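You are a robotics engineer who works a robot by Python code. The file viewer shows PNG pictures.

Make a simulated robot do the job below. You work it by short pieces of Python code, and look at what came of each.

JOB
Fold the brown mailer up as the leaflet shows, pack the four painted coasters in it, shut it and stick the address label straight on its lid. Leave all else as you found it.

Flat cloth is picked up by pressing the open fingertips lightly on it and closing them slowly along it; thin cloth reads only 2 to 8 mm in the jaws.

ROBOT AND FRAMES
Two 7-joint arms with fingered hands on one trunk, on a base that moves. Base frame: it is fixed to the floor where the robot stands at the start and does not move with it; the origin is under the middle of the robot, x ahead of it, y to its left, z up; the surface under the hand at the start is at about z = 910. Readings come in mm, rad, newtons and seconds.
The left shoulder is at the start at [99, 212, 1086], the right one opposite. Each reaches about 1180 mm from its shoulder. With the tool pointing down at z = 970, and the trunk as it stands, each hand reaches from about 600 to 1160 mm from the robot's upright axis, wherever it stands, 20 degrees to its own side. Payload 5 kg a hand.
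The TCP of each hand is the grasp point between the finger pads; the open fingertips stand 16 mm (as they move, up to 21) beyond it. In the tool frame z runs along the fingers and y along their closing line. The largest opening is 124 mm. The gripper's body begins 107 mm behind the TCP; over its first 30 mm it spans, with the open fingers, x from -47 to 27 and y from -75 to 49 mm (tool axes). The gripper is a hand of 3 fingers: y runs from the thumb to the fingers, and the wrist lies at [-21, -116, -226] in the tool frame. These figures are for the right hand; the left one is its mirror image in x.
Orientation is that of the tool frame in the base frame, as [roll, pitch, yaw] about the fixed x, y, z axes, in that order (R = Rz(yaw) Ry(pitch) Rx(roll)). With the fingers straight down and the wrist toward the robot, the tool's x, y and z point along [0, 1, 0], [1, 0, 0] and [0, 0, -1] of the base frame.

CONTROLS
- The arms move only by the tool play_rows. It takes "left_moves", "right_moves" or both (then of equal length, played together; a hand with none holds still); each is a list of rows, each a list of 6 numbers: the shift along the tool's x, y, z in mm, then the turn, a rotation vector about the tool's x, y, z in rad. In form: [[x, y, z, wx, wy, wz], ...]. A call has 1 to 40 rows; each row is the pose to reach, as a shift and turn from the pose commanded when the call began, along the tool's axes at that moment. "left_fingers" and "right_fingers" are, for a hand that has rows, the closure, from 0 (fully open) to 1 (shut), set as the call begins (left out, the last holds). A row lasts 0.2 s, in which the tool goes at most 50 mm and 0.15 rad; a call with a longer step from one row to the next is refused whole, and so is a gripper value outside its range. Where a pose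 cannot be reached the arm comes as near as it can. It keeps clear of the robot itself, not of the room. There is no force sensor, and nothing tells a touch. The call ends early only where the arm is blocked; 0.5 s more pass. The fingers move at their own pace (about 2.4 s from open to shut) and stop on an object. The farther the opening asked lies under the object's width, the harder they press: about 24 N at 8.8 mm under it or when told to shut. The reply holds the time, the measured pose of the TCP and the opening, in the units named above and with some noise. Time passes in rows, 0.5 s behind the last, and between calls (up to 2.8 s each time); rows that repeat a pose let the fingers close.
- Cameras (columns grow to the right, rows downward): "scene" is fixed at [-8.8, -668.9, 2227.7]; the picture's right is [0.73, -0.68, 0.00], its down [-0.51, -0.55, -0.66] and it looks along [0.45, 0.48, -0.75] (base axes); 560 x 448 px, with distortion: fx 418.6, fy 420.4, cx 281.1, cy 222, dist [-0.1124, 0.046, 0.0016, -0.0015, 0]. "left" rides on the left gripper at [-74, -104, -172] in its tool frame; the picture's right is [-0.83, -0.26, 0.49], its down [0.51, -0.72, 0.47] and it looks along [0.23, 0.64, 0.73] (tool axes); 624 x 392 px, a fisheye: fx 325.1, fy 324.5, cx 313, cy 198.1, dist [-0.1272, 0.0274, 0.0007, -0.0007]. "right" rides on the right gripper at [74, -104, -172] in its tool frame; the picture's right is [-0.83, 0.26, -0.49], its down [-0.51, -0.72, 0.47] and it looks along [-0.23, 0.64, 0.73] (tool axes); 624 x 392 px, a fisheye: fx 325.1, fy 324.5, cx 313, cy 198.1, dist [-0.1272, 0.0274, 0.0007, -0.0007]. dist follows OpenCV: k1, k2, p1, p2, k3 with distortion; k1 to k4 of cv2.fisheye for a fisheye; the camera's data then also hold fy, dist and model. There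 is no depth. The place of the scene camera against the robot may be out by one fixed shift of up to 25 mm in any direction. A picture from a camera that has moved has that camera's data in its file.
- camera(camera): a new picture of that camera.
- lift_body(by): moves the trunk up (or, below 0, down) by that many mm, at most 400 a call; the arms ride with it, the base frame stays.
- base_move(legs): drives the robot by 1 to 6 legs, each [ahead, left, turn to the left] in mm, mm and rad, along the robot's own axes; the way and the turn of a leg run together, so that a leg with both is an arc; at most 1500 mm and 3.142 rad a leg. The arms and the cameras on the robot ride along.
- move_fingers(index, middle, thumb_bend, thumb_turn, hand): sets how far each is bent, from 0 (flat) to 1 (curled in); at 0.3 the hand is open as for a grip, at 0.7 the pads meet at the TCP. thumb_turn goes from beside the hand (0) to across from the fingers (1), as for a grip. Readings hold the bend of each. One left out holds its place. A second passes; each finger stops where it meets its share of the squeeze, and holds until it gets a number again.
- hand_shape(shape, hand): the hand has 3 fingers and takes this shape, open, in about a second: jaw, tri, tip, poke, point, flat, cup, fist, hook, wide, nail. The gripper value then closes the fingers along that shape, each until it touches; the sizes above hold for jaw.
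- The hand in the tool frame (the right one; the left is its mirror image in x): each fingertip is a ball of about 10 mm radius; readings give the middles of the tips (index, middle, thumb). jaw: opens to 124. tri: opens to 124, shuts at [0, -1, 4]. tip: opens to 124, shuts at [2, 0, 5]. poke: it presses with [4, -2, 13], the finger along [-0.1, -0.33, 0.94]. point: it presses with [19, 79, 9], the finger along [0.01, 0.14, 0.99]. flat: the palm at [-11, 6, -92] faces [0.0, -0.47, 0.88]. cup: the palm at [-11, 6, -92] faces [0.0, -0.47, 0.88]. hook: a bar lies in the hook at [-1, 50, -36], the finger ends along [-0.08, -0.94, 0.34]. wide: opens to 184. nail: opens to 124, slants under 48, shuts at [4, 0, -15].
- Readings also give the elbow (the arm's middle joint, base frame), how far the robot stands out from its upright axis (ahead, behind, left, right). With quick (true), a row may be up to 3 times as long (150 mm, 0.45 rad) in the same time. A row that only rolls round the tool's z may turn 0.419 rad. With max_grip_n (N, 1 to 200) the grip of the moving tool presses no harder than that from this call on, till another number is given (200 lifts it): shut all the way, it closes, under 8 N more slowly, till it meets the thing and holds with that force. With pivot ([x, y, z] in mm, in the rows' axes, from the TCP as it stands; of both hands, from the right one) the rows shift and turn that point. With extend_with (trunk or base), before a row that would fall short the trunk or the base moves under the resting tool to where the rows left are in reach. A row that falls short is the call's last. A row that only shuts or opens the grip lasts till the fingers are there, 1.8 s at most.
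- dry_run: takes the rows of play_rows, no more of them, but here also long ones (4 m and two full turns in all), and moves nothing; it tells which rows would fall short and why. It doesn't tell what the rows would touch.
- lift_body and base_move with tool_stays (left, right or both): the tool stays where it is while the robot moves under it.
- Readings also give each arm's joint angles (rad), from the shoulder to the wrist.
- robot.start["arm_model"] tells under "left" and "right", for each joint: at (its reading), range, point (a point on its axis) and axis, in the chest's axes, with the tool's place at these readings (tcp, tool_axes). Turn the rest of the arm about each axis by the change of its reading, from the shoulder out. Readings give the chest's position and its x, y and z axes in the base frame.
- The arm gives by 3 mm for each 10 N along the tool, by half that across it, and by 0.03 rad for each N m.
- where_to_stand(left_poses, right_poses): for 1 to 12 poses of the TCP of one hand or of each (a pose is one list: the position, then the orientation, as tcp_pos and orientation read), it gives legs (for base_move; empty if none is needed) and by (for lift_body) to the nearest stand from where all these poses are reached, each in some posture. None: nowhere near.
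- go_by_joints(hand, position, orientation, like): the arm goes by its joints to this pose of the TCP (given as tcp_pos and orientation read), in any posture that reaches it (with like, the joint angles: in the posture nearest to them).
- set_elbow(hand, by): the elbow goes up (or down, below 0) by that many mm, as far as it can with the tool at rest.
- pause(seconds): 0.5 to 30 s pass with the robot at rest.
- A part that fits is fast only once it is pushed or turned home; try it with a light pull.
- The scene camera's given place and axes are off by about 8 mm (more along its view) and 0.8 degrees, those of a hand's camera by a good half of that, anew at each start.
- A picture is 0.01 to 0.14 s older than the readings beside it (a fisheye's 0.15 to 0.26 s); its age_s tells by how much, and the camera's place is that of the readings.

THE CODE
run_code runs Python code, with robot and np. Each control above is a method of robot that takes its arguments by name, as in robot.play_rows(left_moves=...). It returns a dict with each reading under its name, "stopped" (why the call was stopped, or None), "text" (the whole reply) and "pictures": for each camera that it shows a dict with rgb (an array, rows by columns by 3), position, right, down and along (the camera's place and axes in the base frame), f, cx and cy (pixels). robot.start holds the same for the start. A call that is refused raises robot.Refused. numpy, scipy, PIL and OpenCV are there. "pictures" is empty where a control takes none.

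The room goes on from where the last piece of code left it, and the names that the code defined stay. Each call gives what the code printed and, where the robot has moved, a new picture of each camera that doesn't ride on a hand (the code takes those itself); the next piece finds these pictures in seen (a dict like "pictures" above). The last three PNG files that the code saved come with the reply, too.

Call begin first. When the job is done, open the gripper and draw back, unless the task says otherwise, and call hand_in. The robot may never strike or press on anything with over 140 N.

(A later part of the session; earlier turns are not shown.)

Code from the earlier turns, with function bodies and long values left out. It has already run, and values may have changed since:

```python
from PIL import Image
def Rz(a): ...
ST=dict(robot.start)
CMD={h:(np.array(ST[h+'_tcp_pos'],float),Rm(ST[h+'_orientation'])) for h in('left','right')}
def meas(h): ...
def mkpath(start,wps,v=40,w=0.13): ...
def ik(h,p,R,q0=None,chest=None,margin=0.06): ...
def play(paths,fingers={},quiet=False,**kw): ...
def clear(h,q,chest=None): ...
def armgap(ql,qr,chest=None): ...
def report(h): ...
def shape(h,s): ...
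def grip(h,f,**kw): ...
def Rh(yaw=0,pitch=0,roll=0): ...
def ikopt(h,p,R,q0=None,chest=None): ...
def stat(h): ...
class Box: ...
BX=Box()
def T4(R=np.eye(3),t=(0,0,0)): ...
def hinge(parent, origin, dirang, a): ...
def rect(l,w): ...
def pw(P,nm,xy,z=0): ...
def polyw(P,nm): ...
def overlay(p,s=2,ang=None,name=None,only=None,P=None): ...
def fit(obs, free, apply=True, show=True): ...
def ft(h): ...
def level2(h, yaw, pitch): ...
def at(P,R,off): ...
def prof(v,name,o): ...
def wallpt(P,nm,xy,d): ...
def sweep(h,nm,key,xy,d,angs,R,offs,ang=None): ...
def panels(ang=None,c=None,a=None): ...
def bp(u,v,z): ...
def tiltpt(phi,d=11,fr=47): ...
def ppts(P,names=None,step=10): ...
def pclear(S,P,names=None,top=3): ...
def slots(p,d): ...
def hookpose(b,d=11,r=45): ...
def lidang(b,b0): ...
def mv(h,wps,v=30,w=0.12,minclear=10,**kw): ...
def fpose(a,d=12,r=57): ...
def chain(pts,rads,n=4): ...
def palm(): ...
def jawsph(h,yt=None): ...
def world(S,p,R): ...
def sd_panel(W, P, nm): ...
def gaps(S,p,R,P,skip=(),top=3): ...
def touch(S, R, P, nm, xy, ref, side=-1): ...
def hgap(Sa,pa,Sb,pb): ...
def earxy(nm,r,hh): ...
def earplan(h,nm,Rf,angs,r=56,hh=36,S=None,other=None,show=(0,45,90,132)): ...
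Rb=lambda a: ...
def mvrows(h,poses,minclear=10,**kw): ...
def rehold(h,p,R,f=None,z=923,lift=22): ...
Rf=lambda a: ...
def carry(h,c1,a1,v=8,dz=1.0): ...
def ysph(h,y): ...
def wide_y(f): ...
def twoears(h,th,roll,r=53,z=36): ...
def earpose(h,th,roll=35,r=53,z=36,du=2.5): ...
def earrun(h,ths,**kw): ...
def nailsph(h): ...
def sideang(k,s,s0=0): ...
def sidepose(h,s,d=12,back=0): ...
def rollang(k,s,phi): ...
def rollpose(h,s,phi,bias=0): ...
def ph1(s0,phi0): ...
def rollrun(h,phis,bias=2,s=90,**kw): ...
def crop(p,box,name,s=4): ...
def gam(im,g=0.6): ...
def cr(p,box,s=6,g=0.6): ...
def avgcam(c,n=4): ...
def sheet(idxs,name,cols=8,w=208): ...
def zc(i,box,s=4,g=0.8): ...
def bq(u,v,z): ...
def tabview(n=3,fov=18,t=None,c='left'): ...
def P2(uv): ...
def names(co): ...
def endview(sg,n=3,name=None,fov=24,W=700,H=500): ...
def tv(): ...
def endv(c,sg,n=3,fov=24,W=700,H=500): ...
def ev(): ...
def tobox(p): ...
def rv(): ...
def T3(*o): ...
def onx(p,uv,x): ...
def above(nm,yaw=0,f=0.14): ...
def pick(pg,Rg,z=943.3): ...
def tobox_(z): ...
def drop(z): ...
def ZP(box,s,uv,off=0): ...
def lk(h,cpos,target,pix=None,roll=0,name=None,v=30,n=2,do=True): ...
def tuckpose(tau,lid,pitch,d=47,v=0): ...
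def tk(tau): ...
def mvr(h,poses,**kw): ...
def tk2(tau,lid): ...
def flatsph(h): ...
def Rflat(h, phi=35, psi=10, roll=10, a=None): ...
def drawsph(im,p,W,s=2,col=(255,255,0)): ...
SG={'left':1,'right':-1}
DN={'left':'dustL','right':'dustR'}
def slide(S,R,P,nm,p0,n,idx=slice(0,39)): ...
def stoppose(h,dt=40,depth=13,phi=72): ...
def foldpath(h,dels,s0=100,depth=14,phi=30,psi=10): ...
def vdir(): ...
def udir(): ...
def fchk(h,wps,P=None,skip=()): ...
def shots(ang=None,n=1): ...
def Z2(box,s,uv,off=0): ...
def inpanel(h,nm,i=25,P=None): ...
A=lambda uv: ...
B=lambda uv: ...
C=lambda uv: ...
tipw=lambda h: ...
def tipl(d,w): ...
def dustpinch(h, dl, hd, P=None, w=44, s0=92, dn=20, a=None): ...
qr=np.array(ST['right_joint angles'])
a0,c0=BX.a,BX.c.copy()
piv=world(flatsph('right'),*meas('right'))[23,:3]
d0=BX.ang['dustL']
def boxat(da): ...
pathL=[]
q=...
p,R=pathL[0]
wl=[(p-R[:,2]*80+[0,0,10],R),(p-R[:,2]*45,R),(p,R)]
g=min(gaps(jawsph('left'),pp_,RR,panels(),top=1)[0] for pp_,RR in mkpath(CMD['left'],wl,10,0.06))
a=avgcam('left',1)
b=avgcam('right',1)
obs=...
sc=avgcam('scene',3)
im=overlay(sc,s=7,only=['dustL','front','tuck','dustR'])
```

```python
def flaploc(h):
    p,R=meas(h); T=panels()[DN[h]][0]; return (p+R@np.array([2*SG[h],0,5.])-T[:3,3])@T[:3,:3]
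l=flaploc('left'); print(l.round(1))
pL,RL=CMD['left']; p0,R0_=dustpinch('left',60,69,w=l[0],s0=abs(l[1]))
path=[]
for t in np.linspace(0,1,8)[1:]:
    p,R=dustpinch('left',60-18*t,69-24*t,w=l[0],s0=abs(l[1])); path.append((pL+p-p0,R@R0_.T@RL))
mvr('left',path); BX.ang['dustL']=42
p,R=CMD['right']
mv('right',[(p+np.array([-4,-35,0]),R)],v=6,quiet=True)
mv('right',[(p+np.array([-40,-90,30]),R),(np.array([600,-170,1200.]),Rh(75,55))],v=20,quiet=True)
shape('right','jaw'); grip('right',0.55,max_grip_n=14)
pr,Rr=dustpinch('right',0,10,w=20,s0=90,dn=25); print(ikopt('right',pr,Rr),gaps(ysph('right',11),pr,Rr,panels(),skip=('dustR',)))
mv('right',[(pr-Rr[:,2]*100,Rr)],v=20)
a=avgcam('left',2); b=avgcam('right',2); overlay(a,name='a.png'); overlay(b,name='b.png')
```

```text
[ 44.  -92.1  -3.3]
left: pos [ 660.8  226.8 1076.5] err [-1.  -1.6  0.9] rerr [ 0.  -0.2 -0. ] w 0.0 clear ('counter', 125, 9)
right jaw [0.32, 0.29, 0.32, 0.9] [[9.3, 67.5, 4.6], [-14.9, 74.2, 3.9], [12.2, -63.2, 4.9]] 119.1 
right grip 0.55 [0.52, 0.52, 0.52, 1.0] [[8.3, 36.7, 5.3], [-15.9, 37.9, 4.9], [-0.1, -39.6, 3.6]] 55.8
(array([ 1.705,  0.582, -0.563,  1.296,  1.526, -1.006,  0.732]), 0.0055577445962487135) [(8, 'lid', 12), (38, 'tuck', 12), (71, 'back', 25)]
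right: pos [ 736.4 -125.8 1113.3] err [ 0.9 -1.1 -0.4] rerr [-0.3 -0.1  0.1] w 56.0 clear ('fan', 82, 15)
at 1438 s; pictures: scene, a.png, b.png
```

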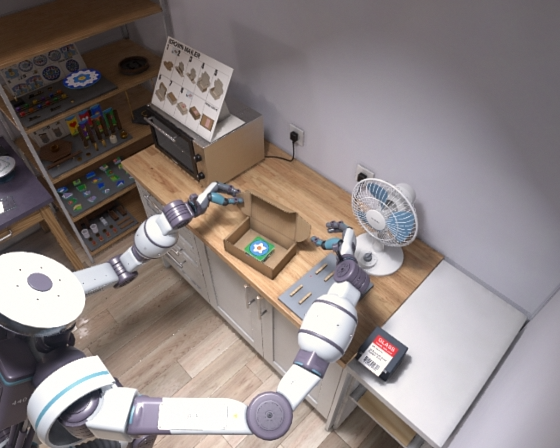

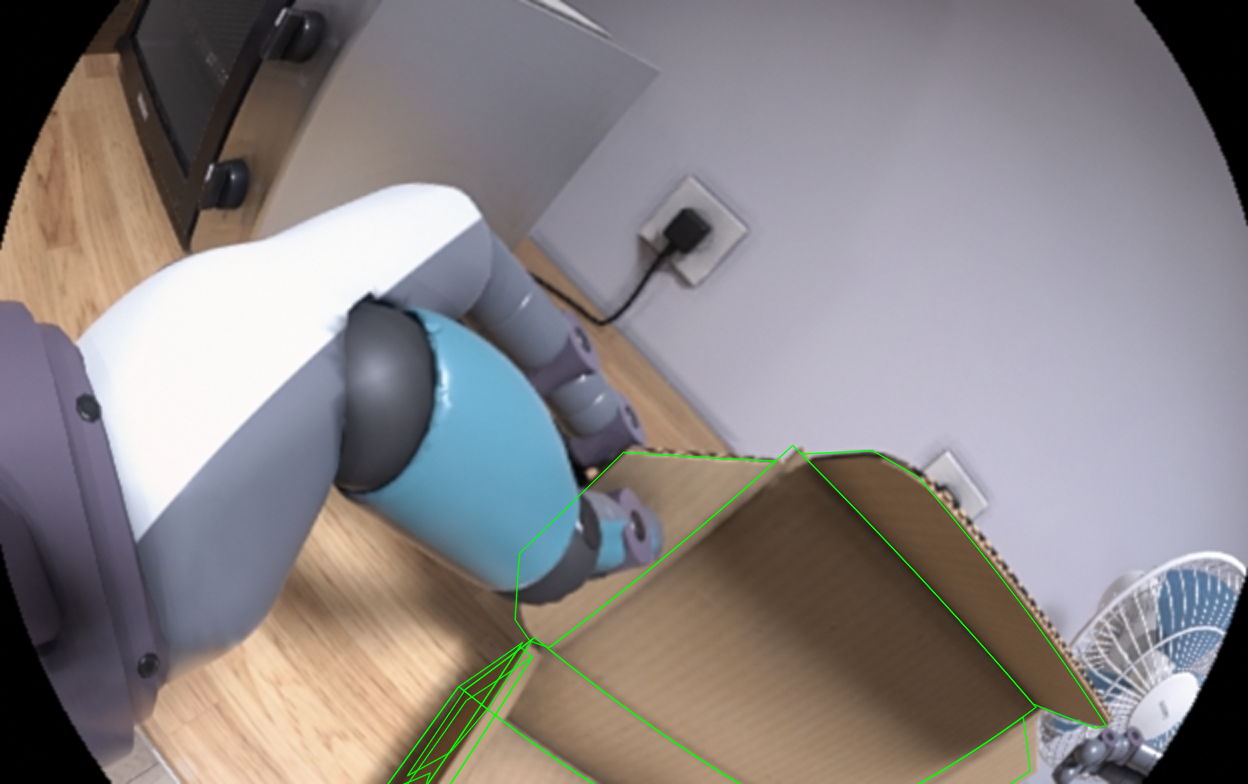

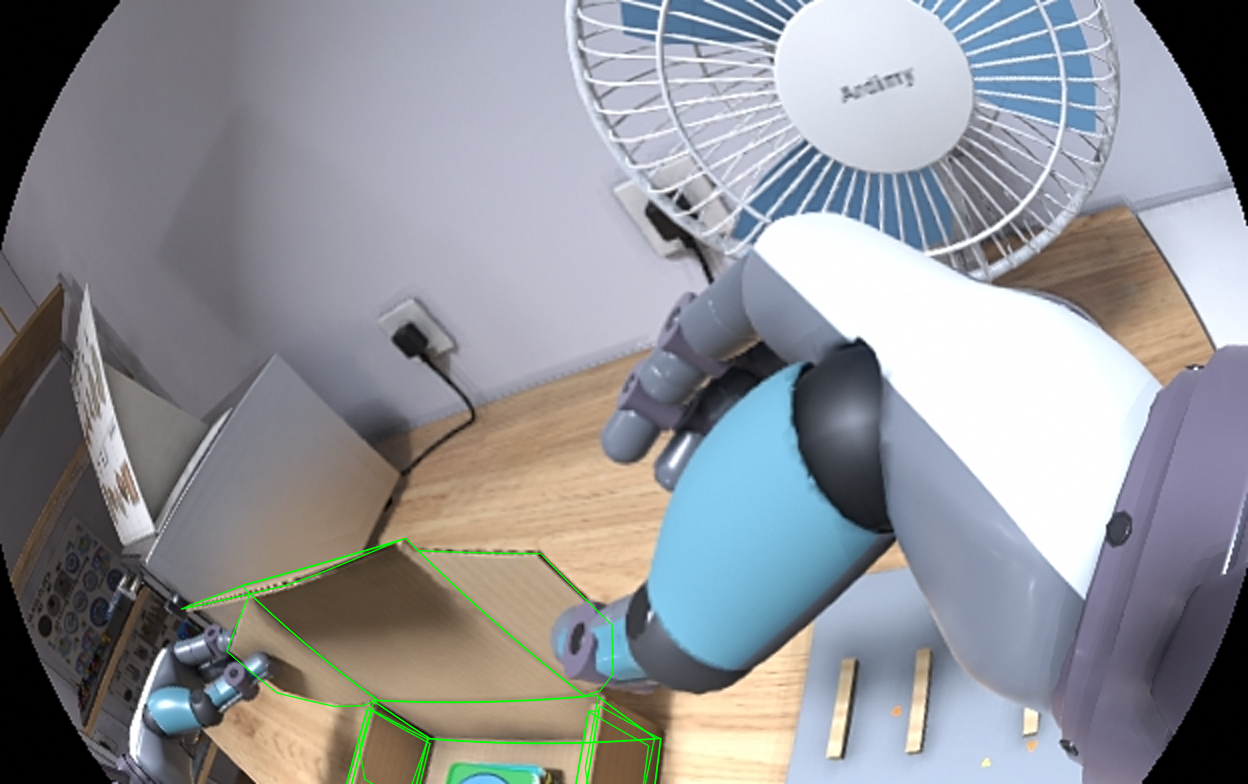

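```python
pr,Rr=dustpinch('right',0,5,w=22,s0=90,dn=25)
mv('right',[(pr-Rr[:,2]*60,Rr),(pr,Rr)],v=8,quiet=True)
grip('right',1.0,max_grip_n=16)
a0,c0=BX.a,BX.c.copy(); piv=pw(panels(),'dustR',(22,90))
l=flaploc('left'); print(l.round(1)); pL,RL=CMD['left']; p0,R0_=dustpinch('left',42,45,w=l[0],s0=abs(l[1]))
pl=[];prr=[]; qL=np.array(ST['left_joint angles']); qR=np.array(ST['right_joint angles'])
for t in np.linspace(0,1,23)[1:]:
    dl=42+56*t; c,aa=boxat(-9*t); P=panels({'dustL':dl},c,aa); p,R=dustpinch('left',dl,min(45+56*t,78),P,w=l[0],s0=abs(l[1]),a=aa)
    pl.append((p+(pL-p0),R@R0_.T@RL)); prr.append((pr,Rz(-9*t)@Rr))
qL,e1=ik('left',*pl[-1]); qR,e2=ik('right',*prr[-1]); print(e1,e2,armgap(qL,qR),clear('left',qL),clear('right',qR),(pL-p0).round(1))
play({'left':pl,'right':prr})
BX.c,BX.a=boxat(-9); BX.ang['dustL']=96
a=avgcam('left',2); b=avgcam('right',2); overlay(a,name='a.png'); overlay(b,name='b.png')
```

```text
right grip 1.0 [0.71, 0.7, 0.7, 1.0] [[7.3, 8.3, 3.5], [-15.9, 6.6, 5.5], [-0.1, -10.8, 3.3]] 0.0
[ 44.5 -92.3  -3.6]
0.00040377382359836075 0.0008316172787616293 247 ('counter', 100, 8) ('fan', 94, 15) [ 3.3  4.4 -1.2]
left: pos [ 687.1  196.9 1078.1] err [-1.2  1.   0.8] rerr [ 0.1 -0.2  0.4] w 0.9 clear ('counter', 102, 8)
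right: pos [ 737.3  -41.  1070.1] err [ 1.  -4.9 -1.4] rerr [-0.4  0.   0.2] w 0.0 clear ('fan', 93, 15)
at 1449 s; pictures: scene, a.png, b.png
```

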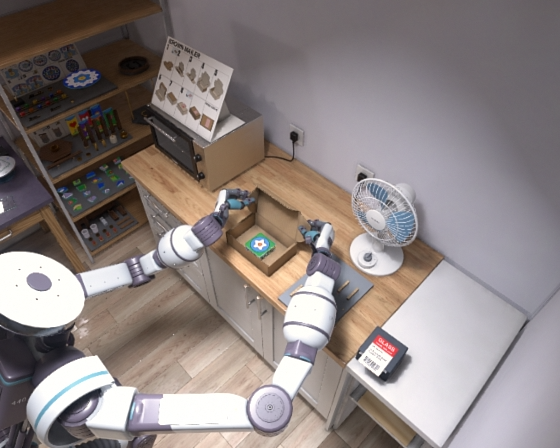

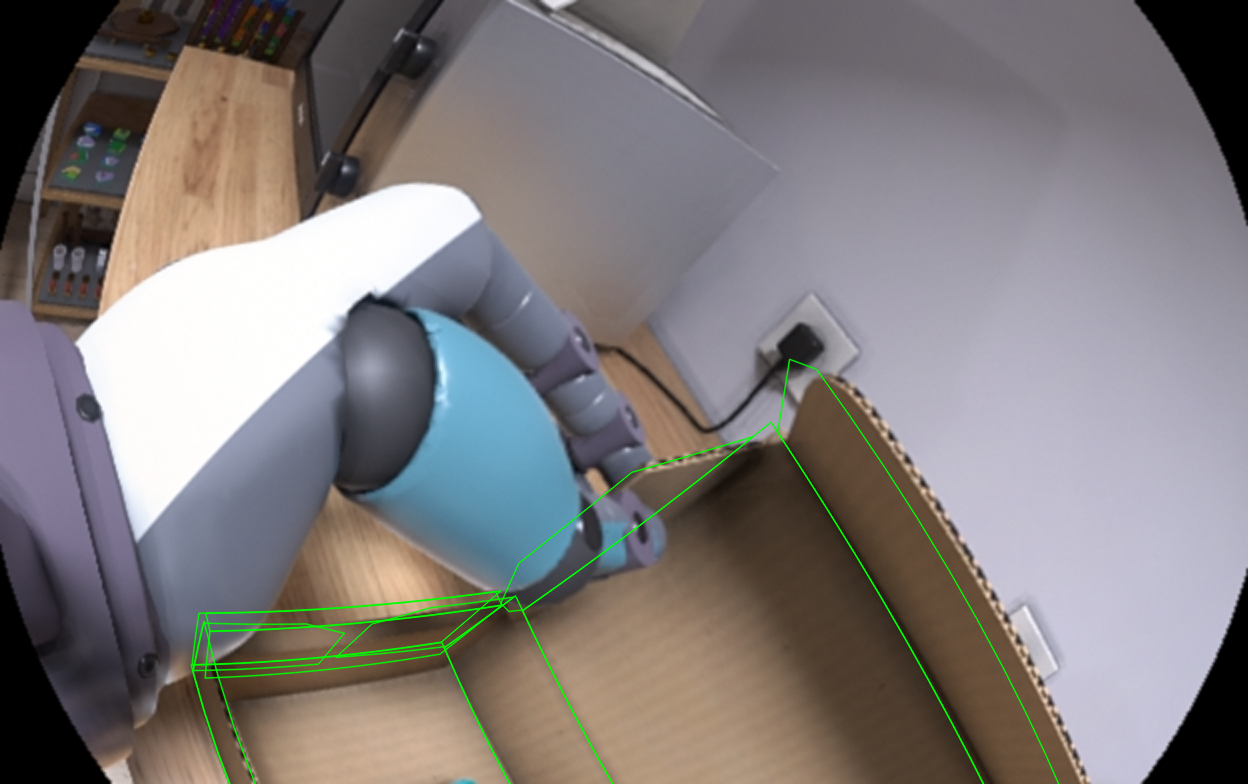

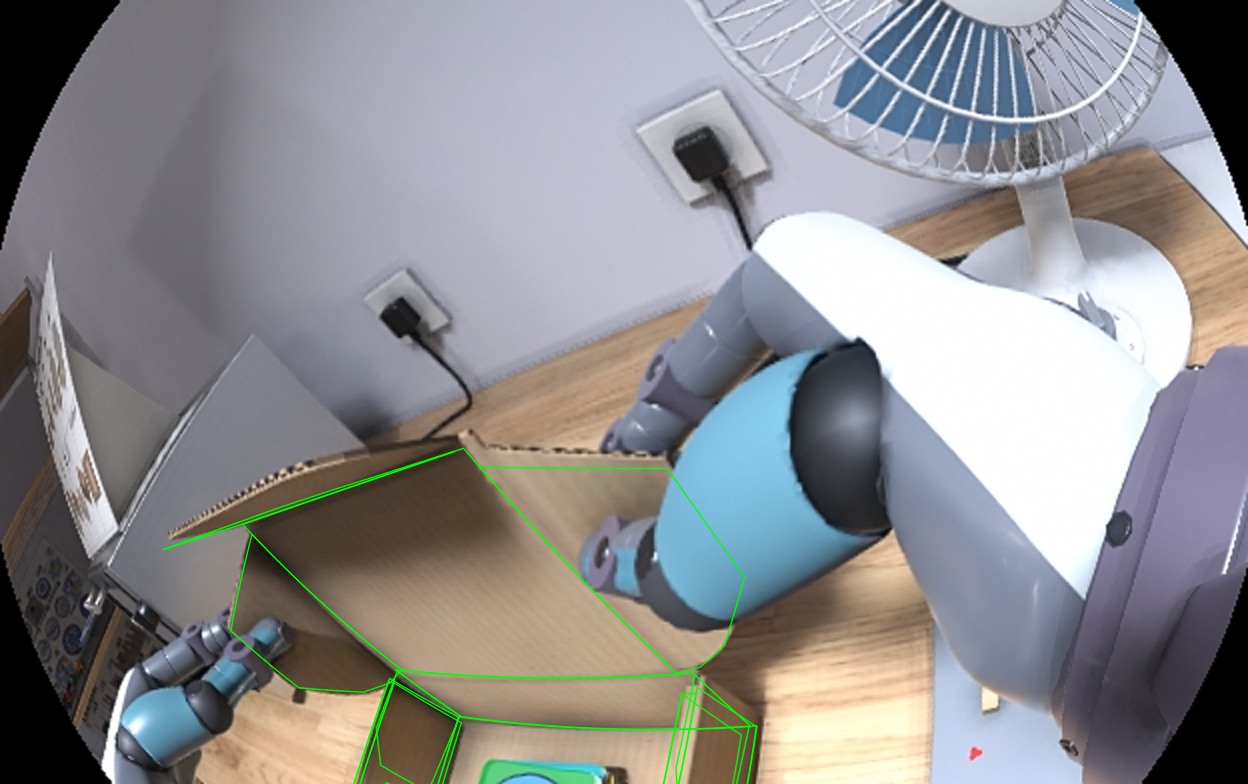

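```python
pL,RL=CMD['left']; p0,R0_=dustpinch('left',98,78,w=l[0],s0=abs(l[1])); path=[]
for t in np.linspace(0,1,10)[1:]:
    p,R=dustpinch('left',98-34*t,78-16*t,w=l[0],s0=abs(l[1])); path.append((pL+p-p0,R@R0_.T@RL))
mvr('left',path); print(report('right')); grip('left',0.72)
BX.ang['dustL']=60
a=avgcam('left',2); b=avgcam('right',2); overlay(a,name='a.png'); overlay(b,name='b.png')
```

```text
left: pos [ 689.8  222.2 1078.5] err [-2.5 -0.5  1.7] rerr [ 0.2 -0.2  0.1] w 0.2 clear ('counter', 110, 8)
right: pos [ 737.1  -39.  1071.6] err [ 0.8 -2.9  0.1] rerr [-0.3  0.1  0.2] w 0.0 clear ('fan', 93, 15)
left grip 0.72 [0.59, 0.59, 0.6, 1.0] [[-8.1, 26.7, 5.3], [15.2, 26.0, 4.6], [0.1, -27.9, 2.8]] 34.7
at 1453 s; pictures: scene, a.png, b.png
```

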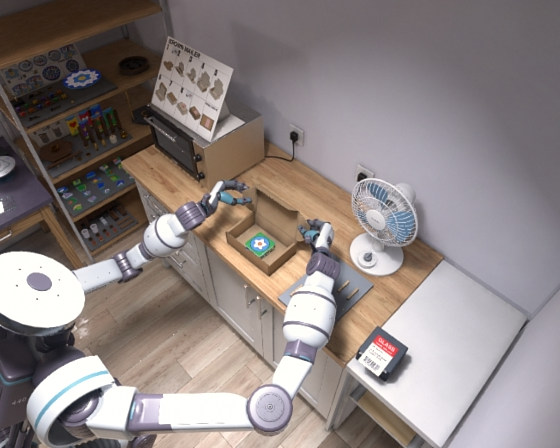

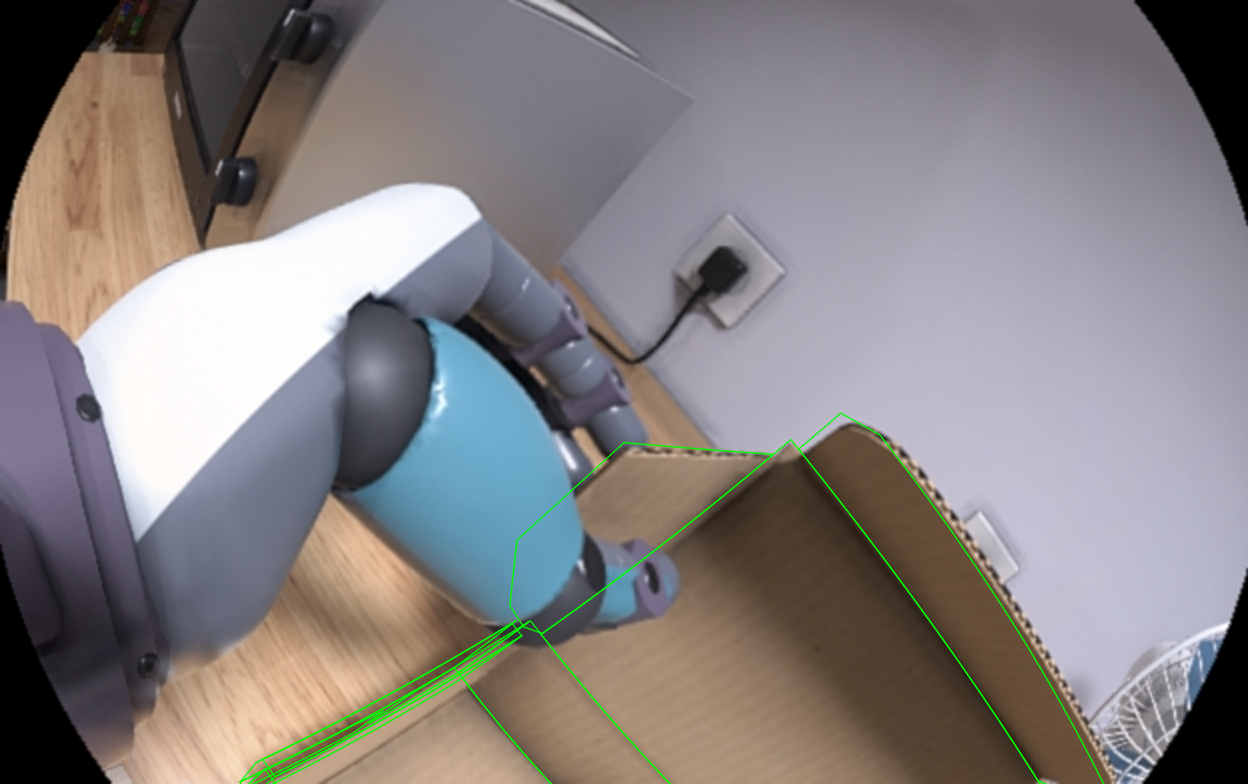

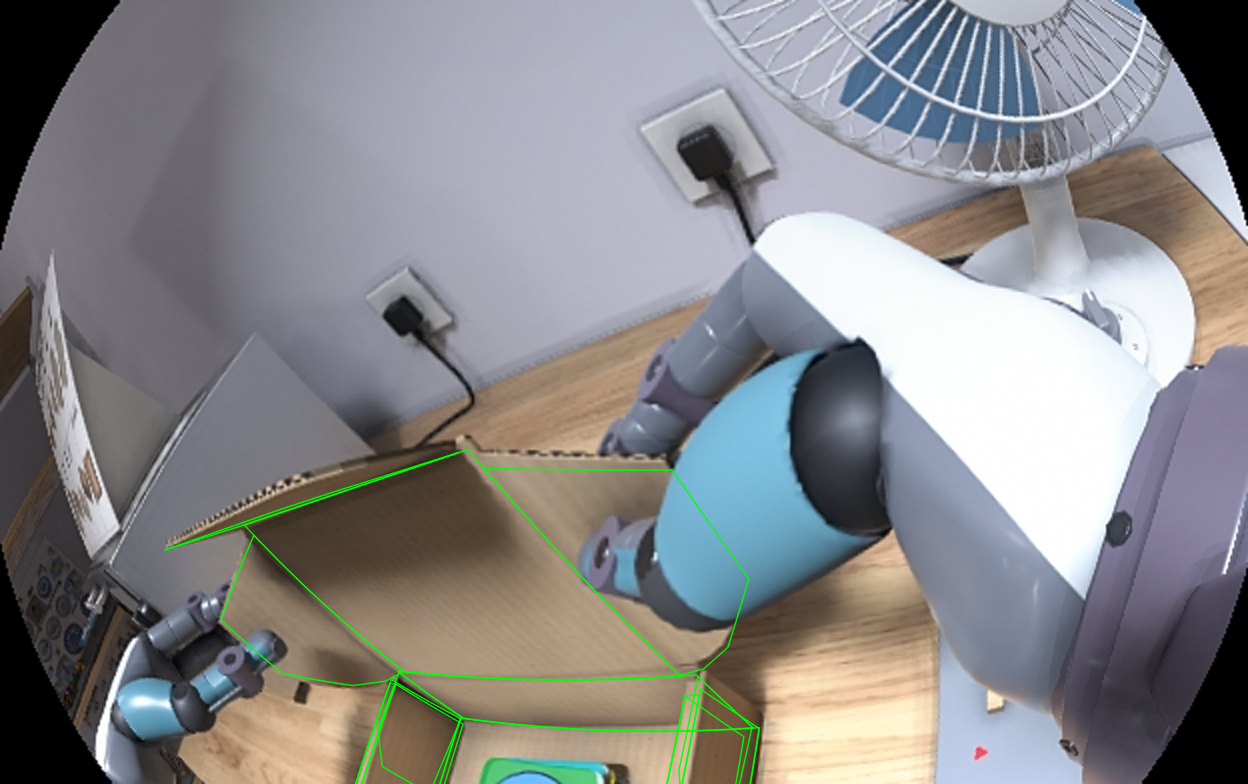

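```python
BX.c=BX.c+[0,-1.5]
pl_,Rl_=dustpinch('left',62,62,w=16,s0=92); print(gaps(jawsph('left'),pl_,Rl_,panels(),top=3),(pl_-CMD['left'][0]).round(1))
mv('left',[(pl_+[1.5,0,0],Rl_)],v=5,quiet=True); grip('left',1.0,max_grip_n=18)
grip('right',0.72)
pr,Rr=dustpinch('right',0,12,w=45,s0=92,dn=22); mv('right',[(pr+[0,2,0],Rr)],v=5,quiet=True)
grip('right',1.0,max_grip_n=18); print(report('left'),report('right'))
lr=flaploc('right'); print(lr.round(1),flaploc('left').round(1))
pR,RR=CMD['right']; p0,R0_=dustpinch('right',0,12,w=lr[0],s0=lr[1],dn=22); pathR=[]; ddr=np.r_[np.arange(5,102,3.)]
for dl in ddr:
    p,R=dustpinch('right',dl,min(12+dl*1.0,78),w=lr[0],s0=lr[1],dn=22); pathR.append((pR+p-p0+vdir()*min(4,dl/5),R@R0_.T@RR))
q,e=ik('right',*pathR[-1]); print(e,q.round(2),clear('right',q),armgap(np.array(ST['left_joint angles']),q))
k=int(np.argmin(abs(ddr-59))); mvr('right',pathR[:k+1]); print(report('left'))
a=avgcam('left',1); b=avgcam('right',1); overlay(a,ang={'dustR':59},name='a.png'); overlay(b,ang={'dustR':59},name='b.png')
```

```text
[(14, 'dustL', 12), (17, 'lid', 38), (41, 'tuck', 12)] [ 22.6 -17.5  -2.1]
left grip 1.0 [0.7, 0.7, 0.71, 1.0] [[-8.8, 9.0, 5.0], [16.0, 8.7, 4.9], [0.0, -9.6, 2.4]] 0.2
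right grip 0.72 [0.58, 0.59, 0.6, 1.0] [[8.0, 26.8, 5.3], [-14.1, 26.9, 5.3], [0.2, -28.0, 3.6]] 33.1
right grip 1.0 [0.7, 0.71, 0.69, 1.0] [[9.0, 6.4, 5.5], [-15.6, 6.9, 3.9], [-0.2, -12.4, 3.5]] 0.0
left: pos [ 715.3  204.5 1074.4] err [-1.1 -0.7 -0.3] rerr [ 0.1  0.  -0. ] w 0.1 clear ('counter', 93, 8) right: pos [ 737.   -59.2 1072.9] err [ 1.2 -0.5 -0.4] rerr [0.2 0.1 0.1] w 0.0 clear ('fan', 107, 15)
[43.5 91.8 -1.2] [ 15.2 -91.7   0.9]
0.0012216816706589334 [ 2.16  0.6  -1.48  1.83  0.3  -1.71  2.86] ('coasters', 162, 9) 29
right: pos [ 694.8  -33.7 1076.2] err [-0.7 -2.  -1.3] rerr [-0.1 -0.3  0.1] w 0.0 clear ('coasters', 141, 15)
left: pos [ 716.7  205.8 1073.9] err [ 0.3  0.6 -0.8] rerr [ 0.1  0.  -0. ] w 0.1 clear ('counter', 93, 8)
at 1466 s; pictures: scene, a.png, b.png
```

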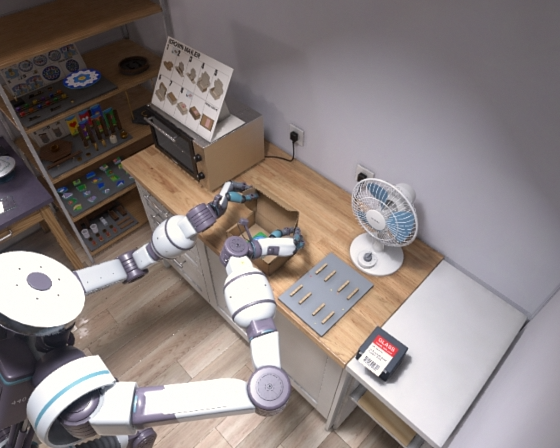

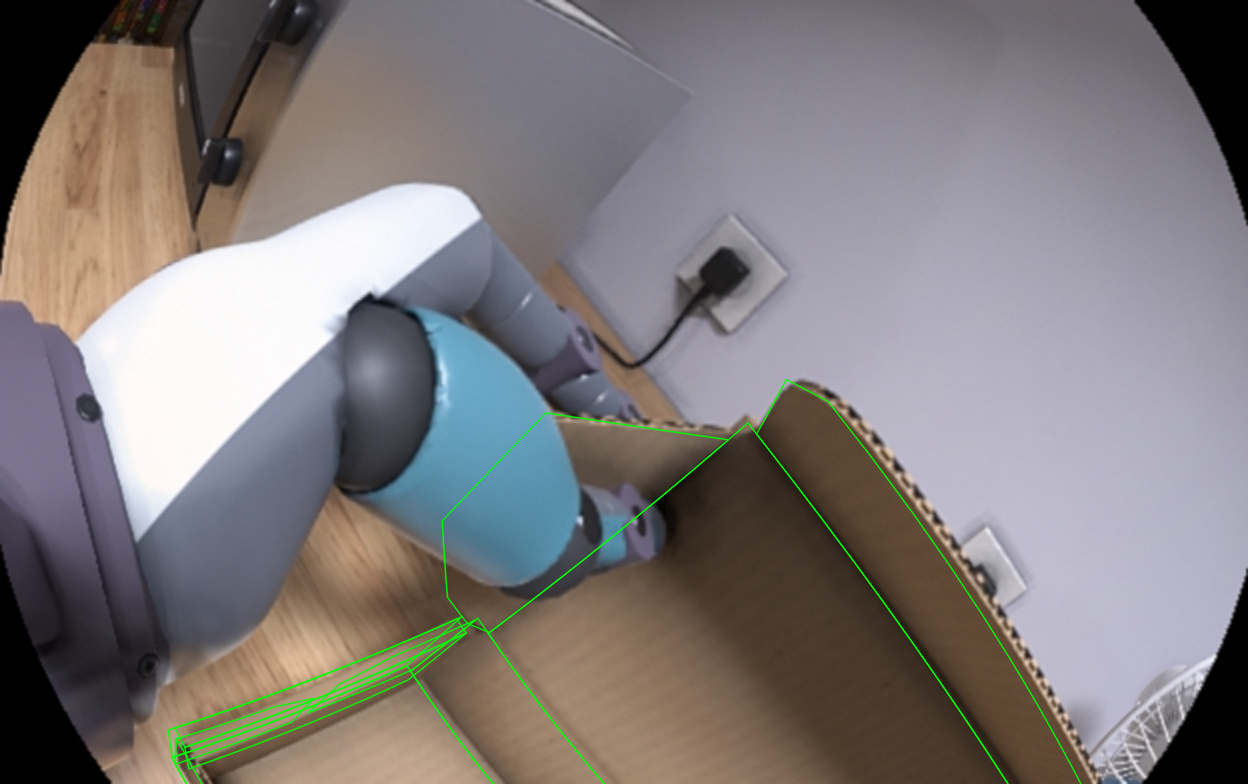

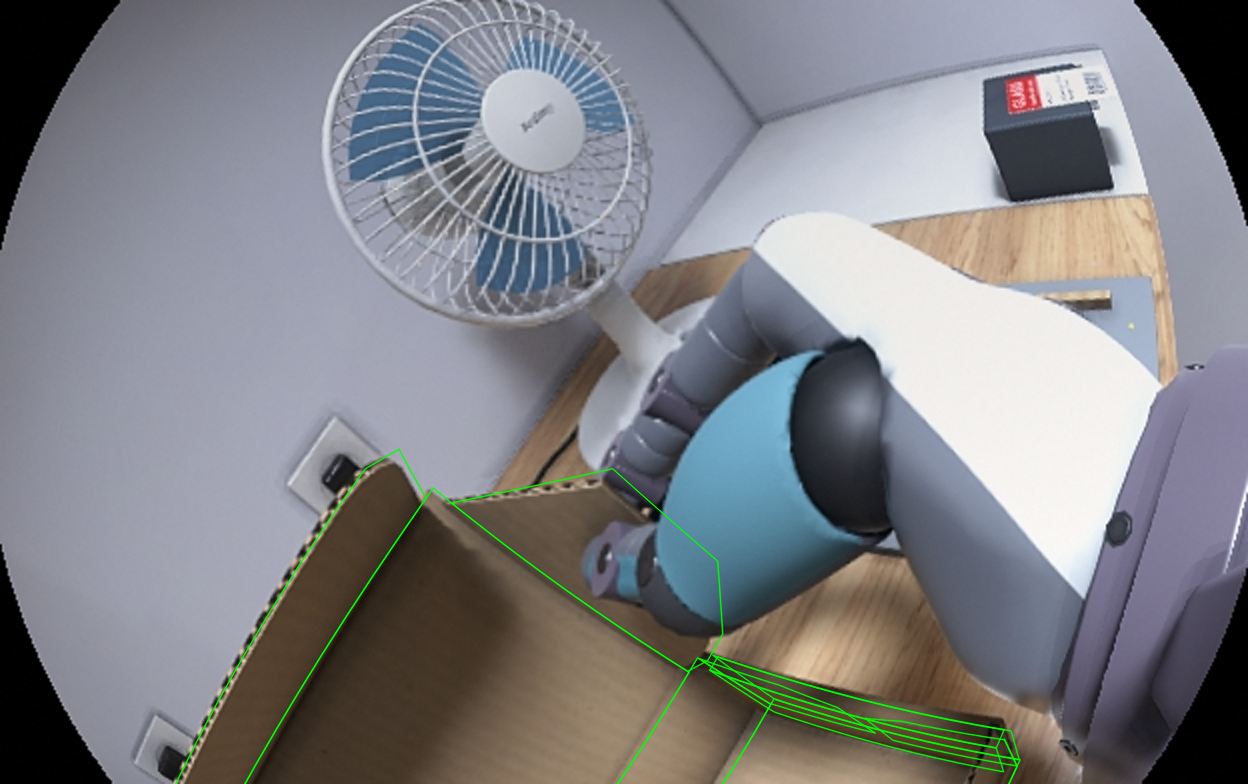

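```python
path=[]
for dl in np.arange(62,93,3.):
    p,R=dustpinch('right',dl,71,w=lr[0],s0=lr[1],dn=22); path.append((pR+p-p0+vdir()*3,R@R0_.T@RR))
mvr('right',path); print(report('left'),armgap(np.array(ST['left_joint angles']),np.array(ST['right_joint angles'])))
BX.ang['dustR']=92
a=avgcam('left',2); b=avgcam('right',2); overlay(a,name='a.png'); overlay(b,name='b.png')
```

```text
right: pos [ 690.9  -13.1 1078.4] err [ 1.9 -4.2  0.1] rerr [ 0.  -0.5 -0.4] w 0.0 clear ('coasters', 148, 9)
left: pos [ 715.5  207.7 1074.7] err [-0.9  2.5 -0. ] rerr [ 0.1 -0.   0.1] w 0.1 clear ('counter', 92, 8) 71
at 1469 s; pictures: scene, a.png, b.png
```

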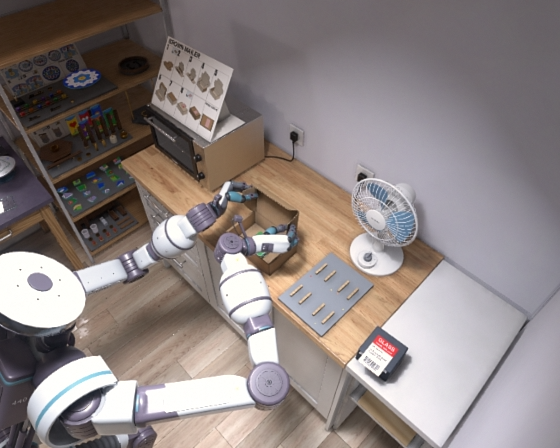

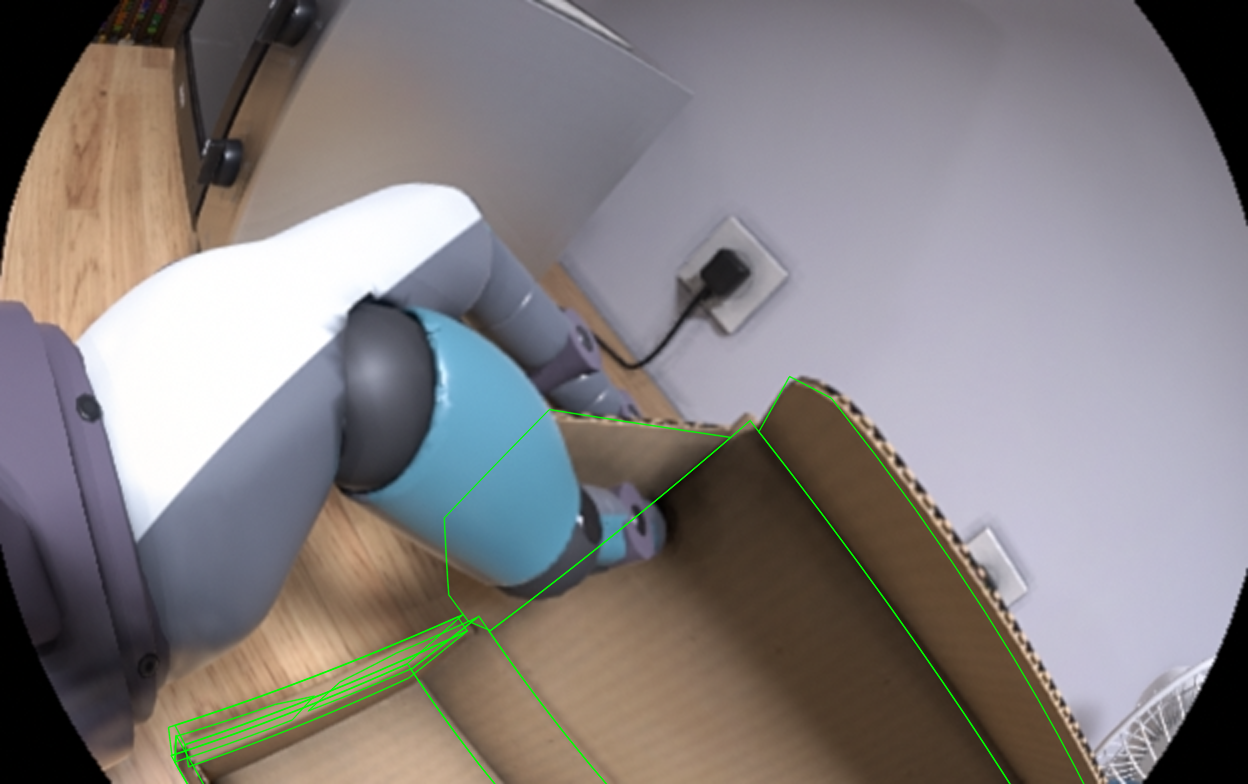

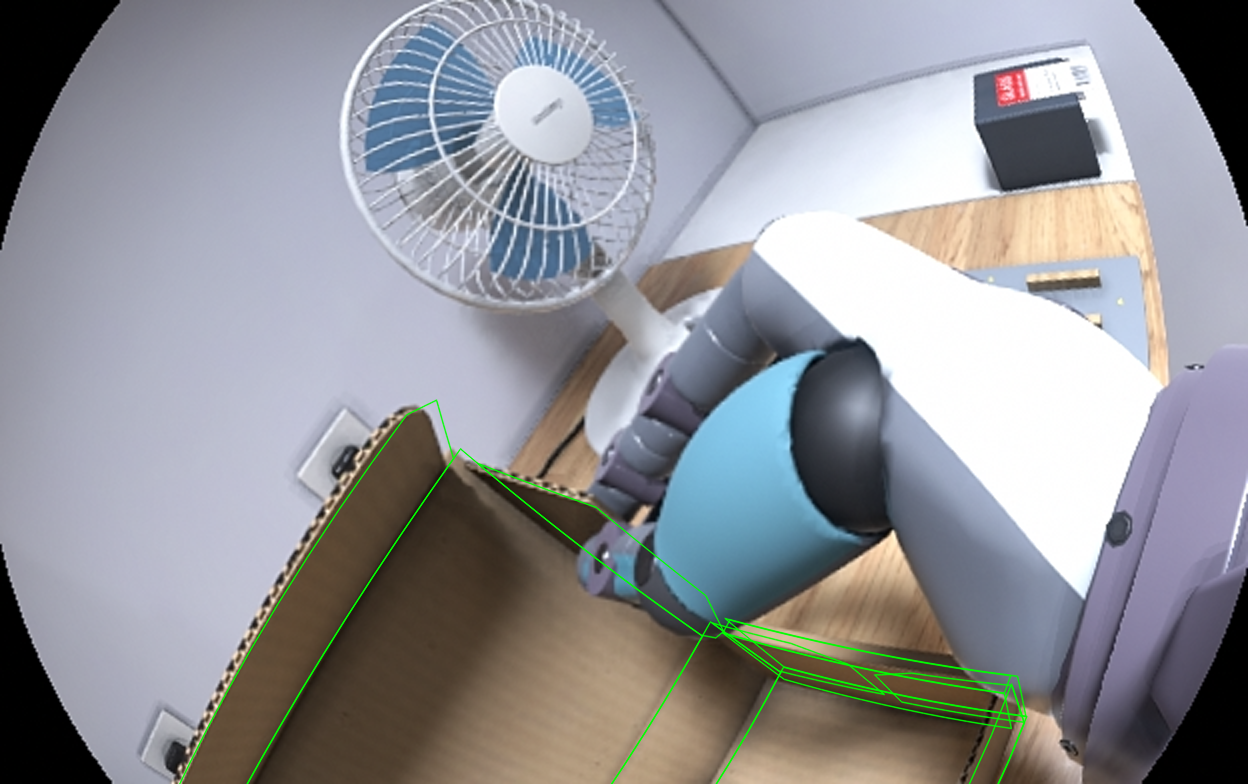

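```python
def lidang(lam): return lam-(BX.ang['back']-90)
def carrypose(h,lam,dl=95,hd=69,w=41,s0=103,dn=None):
    dn=np.interp(lam,[-6,50],[36,10]) if dn is None else dn
    P=panels({'lid':lidang(lam),'dustL':dl,'dustR':dl,'tuck':57}); p,R=dustpinch(h,dl,hd,P,w=w,s0=s0,dn=dn); return p,R,P
qL=np.array(ST['left_joint angles']); qR=np.array(ST['right_joint angles'])
for lam in (-6,5,15,25,35,42,48,52):
    pl,Rl,P=carrypose('left',lam); pr,Rr,_=carrypose('right',lam); qL,e1=ik('left',pl,Rl,qL); qR,e2=ik('right',pr,Rr,qR)
    S=ysph('left',11); T=P['dustL'][0]; loc=((world(S,pl,Rl)[[12,25,38],:3]-T[:3,3])@T[:3,:3]).round()
    print(lam,pl.round(),round(e1+e2,1),armgap(qL,qR),hgap(S,(pl,Rl),ysph('right',11),(pr,Rr)),clear('left',qL),gaps(S,pl,Rl,P,skip=('dustL',),top=3),loc[:,:2].tolist(),sd_panel(world(S,pl,Rl)[32:39],P,'dustL').round())
print(qL.round(2),qR.round(2),ST['left_joint angles'],ST['right_joint angles'])
```

```text
-6 [ 690.  193. 1089.] 0.0 16 29 ('counter', 121, 8) [(20, 'lid', 12), (33, 'tuck', 12), (84, 'rL', 25)] [[31.0, -113.0], [43.0, -93.0], [48.0, -106.0]] [13.  5. -1. -2. -2. -2. -1.]
5 [ 669.  193. 1081.] 0.0 23 40 ('counter', 119, 8) [(19, 'lid', 12), (33, 'tuck', 11), (76, 'iL', 25)] [[30.0, -112.0], [44.0, -93.0], [48.0, -107.0]] [13.  4. -2. -2. -2. -2. -1.]
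15 [ 653.  193. 1071.] 0.0 29 48 ('counter', 121, 8) [(19, 'lid', 12), (34, 'tuck', 10), (65, 'iL', 25)] [[30.0, -110.0], [45.0, -93.0], [47.0, -108.0]] [13.  4. -2. -3. -2. -2. -1.]
25 [ 638.  192. 1058.] 0.0 33 57 ('counter', 127, 9) [(18, 'lid', 12), (28, 'tuck', 30), (52, 'iL', 25)] [[29.0, -109.0], [46.0, -93.0], [46.0, -108.0]] [13.  5. -1. -3. -2. -2. -2.]
35 [ 626.  192. 1042.] 0.0 37 64 ('counter', 119, 15) [(18, 'lid', 12), (21, 'tuck', 30), (36, 'rL', 25)] [[29.0, -108.0], [47.0, -93.0], [46.0, -109.0]] [14.  6. -1. -2. -2. -2. -2.]
42 [ 619.  192. 1030.] 0.0 38 67 ('counter', 101, 15) [(16, 'tuck', 30), (18, 'lid', 12), (24, 'rL', 25)] [[28.0, -107.0], [48.0, -94.0], [45.0, -109.0]] [15.  6. -0. -2. -2. -2. -2.]
48 [ 614.  192. 1020.] 0.0 39 68 ('counter', 85, 15) [(12, 'tuck', 30), (14, 'iL', 25), (14, 'rL', 25)] [[28.0, -106.0], [49.0, -94.0], [45.0, -110.0]] [16.  7. -0. -2. -2. -2. -2.]
52 [ 611.  192. 1012.] 0.0 40 68 ('counter', 76, 15) [(6, 'rL', 25), (7, 'iL', 25), (7, 'sL', 24)] [[28.0, -105.0], [49.0, -94.0], [44.0, -110.0]] [16.  7.  0. -2. -2. -2. -2.]
[ 1.21  0.24 -0.57  2.07 -0.52 -1.44  2.21] [ 1.85  0.76 -1.37  2.1  -0.08 -1.59  2.94] [1.482, 0.267, -0.52, 1.817, -0.159, -1.433, 2.018] [2.04, 0.661, -1.325, 1.874, 0.237, -1.593, 2.721]
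at 1469 s; pictures: none, as the robot has not moved
```

```python
path=[]
for dl in np.arange(88,58,-4.):
    p,R=dustpinch('right',dl,np.interp(dl,[60,90],[62,71]),w=lr[0],s0=lr[1],dn=22); path.append((pR+p-p0+vdir()*2,R@R0_.T@RR))
mvr('right',path); grip('right',0.74)
BX.ang['dustR']=57; BX.ang['dustL']=58; BX.ang['tuck']=57
pr,Rr=dustpinch('right',58,58,w=41,s0=103,dn=33); mv('right',[(pr+[0,2,0],Rr)],v=4,w=0.05,quiet=True); grip('right',1.0,max_grip_n=12)
grip('left',0.74)
pl,Rl=dustpinch('left',58,58,w=41,s0=103,dn=33); mv('left',[(pl+[1,0,0],Rl)],v=5,w=0.05,quiet=True)
a=avgcam('left',2); b=avgcam('right',2); overlay(a,name='a.png'); overlay(b,name='b.png'); print(report('left'),report('right'))
```

```text
right: pos [ 698.6  -35.6 1075.4] err [ 3.2 -2.  -2.2] rerr [-0.   0.   0.1] w 0.0 clear ('coasters', 135, 15)
right grip 0.74 [0.6, 0.6, 0.59, 1.0] [[8.7, 25.9, 5.2], [-16.0, 26.6, 5.1], [-0.3, -27.6, 3.4]] 33.7
right grip 1.0 [0.7, 0.7, 0.7, 1.0] [[8.8, 9.6, 3.9], [-15.8, 9.0, 4.5], [-0.4, -10.7, 4.0]] 0.0
left grip 0.74 [0.6, 0.6, 0.6, 1.0] [[-9.1, 25.9, 5.7], [14.5, 24.6, 4.4], [0.7, -27.1, 2.2]] 32.8
left: pos [ 696.5  218.5 1088.6] err [-0.8 -0.4 -0.3] rerr [0.1 0.  0.2] w 32.9 clear ('counter', 123, 8) right: pos [ 701.9  -33.8 1086.6] err [ 1.6  0.  -2.3] rerr [ 0.1 -0.1 -0. ] w 0.0 clear ('coasters', 166, 15)
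at 1479 s; pictures: scene, a.png, b.png
```

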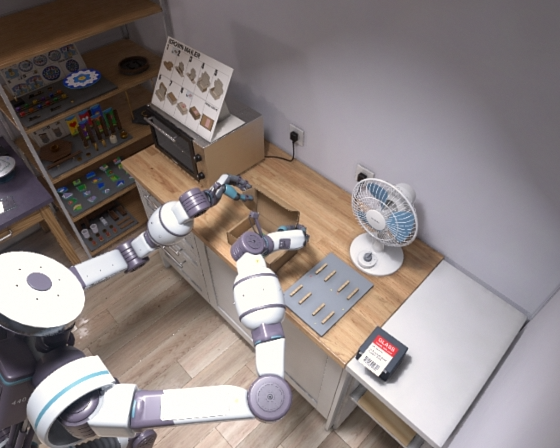

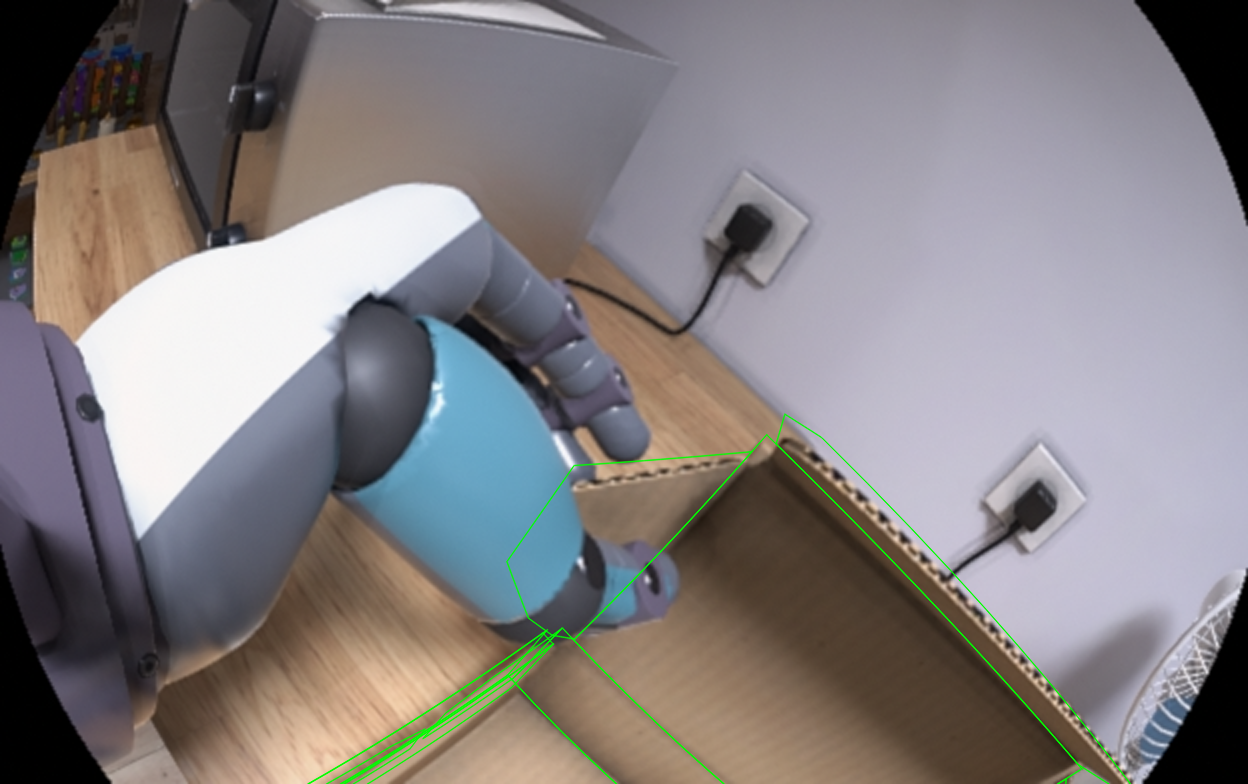

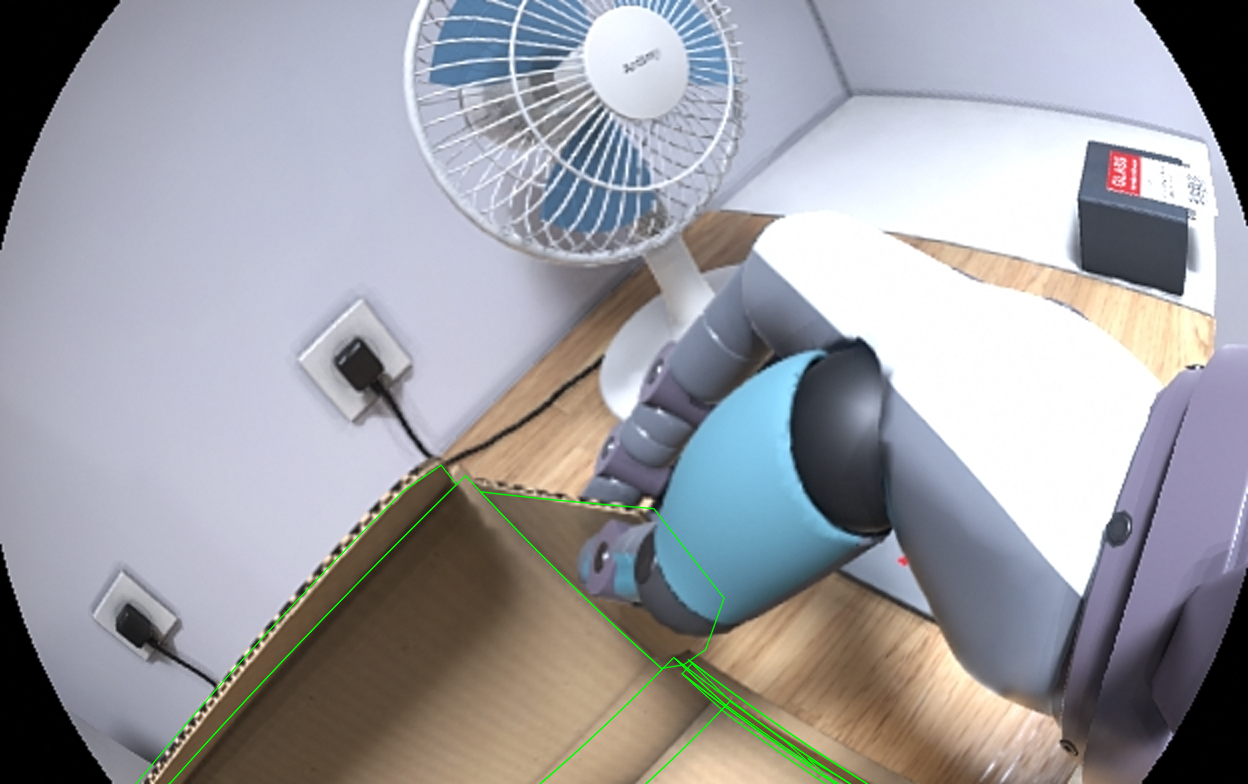

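```python
obs=[(a,'lid',(144.5,104),(774,440)),(a,'dustL',(0,-136),(752,460)),(a,'dustL',(60,-117),(575,488)),(a,'tuck',(64,88),(812,447)),
(b,'lid',(144.5,-104),(458,466)),(b,'dustR',(60,117),(657,503)),(b,'dustR',(0,136),(475,481)),(b,'lid',(0,-104),(668,660)),(b,'tuck',(64,-88),(400,488))]
d=fit(obs,['x','y','a','dustL','dustR','tuck'],apply=False)
d=fit(obs,['x','y','a','lid','dustL','dustR','tuck'],apply=False)
print(BX.c,BX.a,BX.ang['lid'])
Image.fromarray(zc(a,(230,190,450,392),5,0.7)).save('a.png'); Image.fromarray(zc(b,(190,200,450,392),5,0.7)).save('b.png')
sc=avgcam('scene',3); im=overlay(sc,s=7,only=['dustL','front','tuck','dustR','sR','sL']); Image.fromarray(im[160*7:290*7,200*7:330*7]).save('c.png')
```

```text
{'x': 642.8, 'y': 87.8, 'a': 2.1, 'dustL': 63.1, 'dustR': 57.7, 'tuck': 58.1} res [-4.2 -0.9 -0.7 -2.3  1.2 -0.5  4.4  1.   3.3  2.6 -2.7 -0.5  2.2  3.1 -3.6  2.3  4.9 -1. ]
{'x': 645.2, 'y': 88.0, 'a': 2.0, 'lid': 0.4, 'dustL': 62.9, 'dustR': 57.2, 'tuck': 57.1} res [-4.  -1.1 -0.4 -2.6  0.9 -0.3  4.4  0.8  3.3  2.5 -2.  -0.4  2.2  3.  -5.1  1.2  4.9 -0.9]
[642.728  90.648] 0.9014738564753983 -0.7162562848004081
at 1479 s; pictures: a.png, b.png, c.png
```

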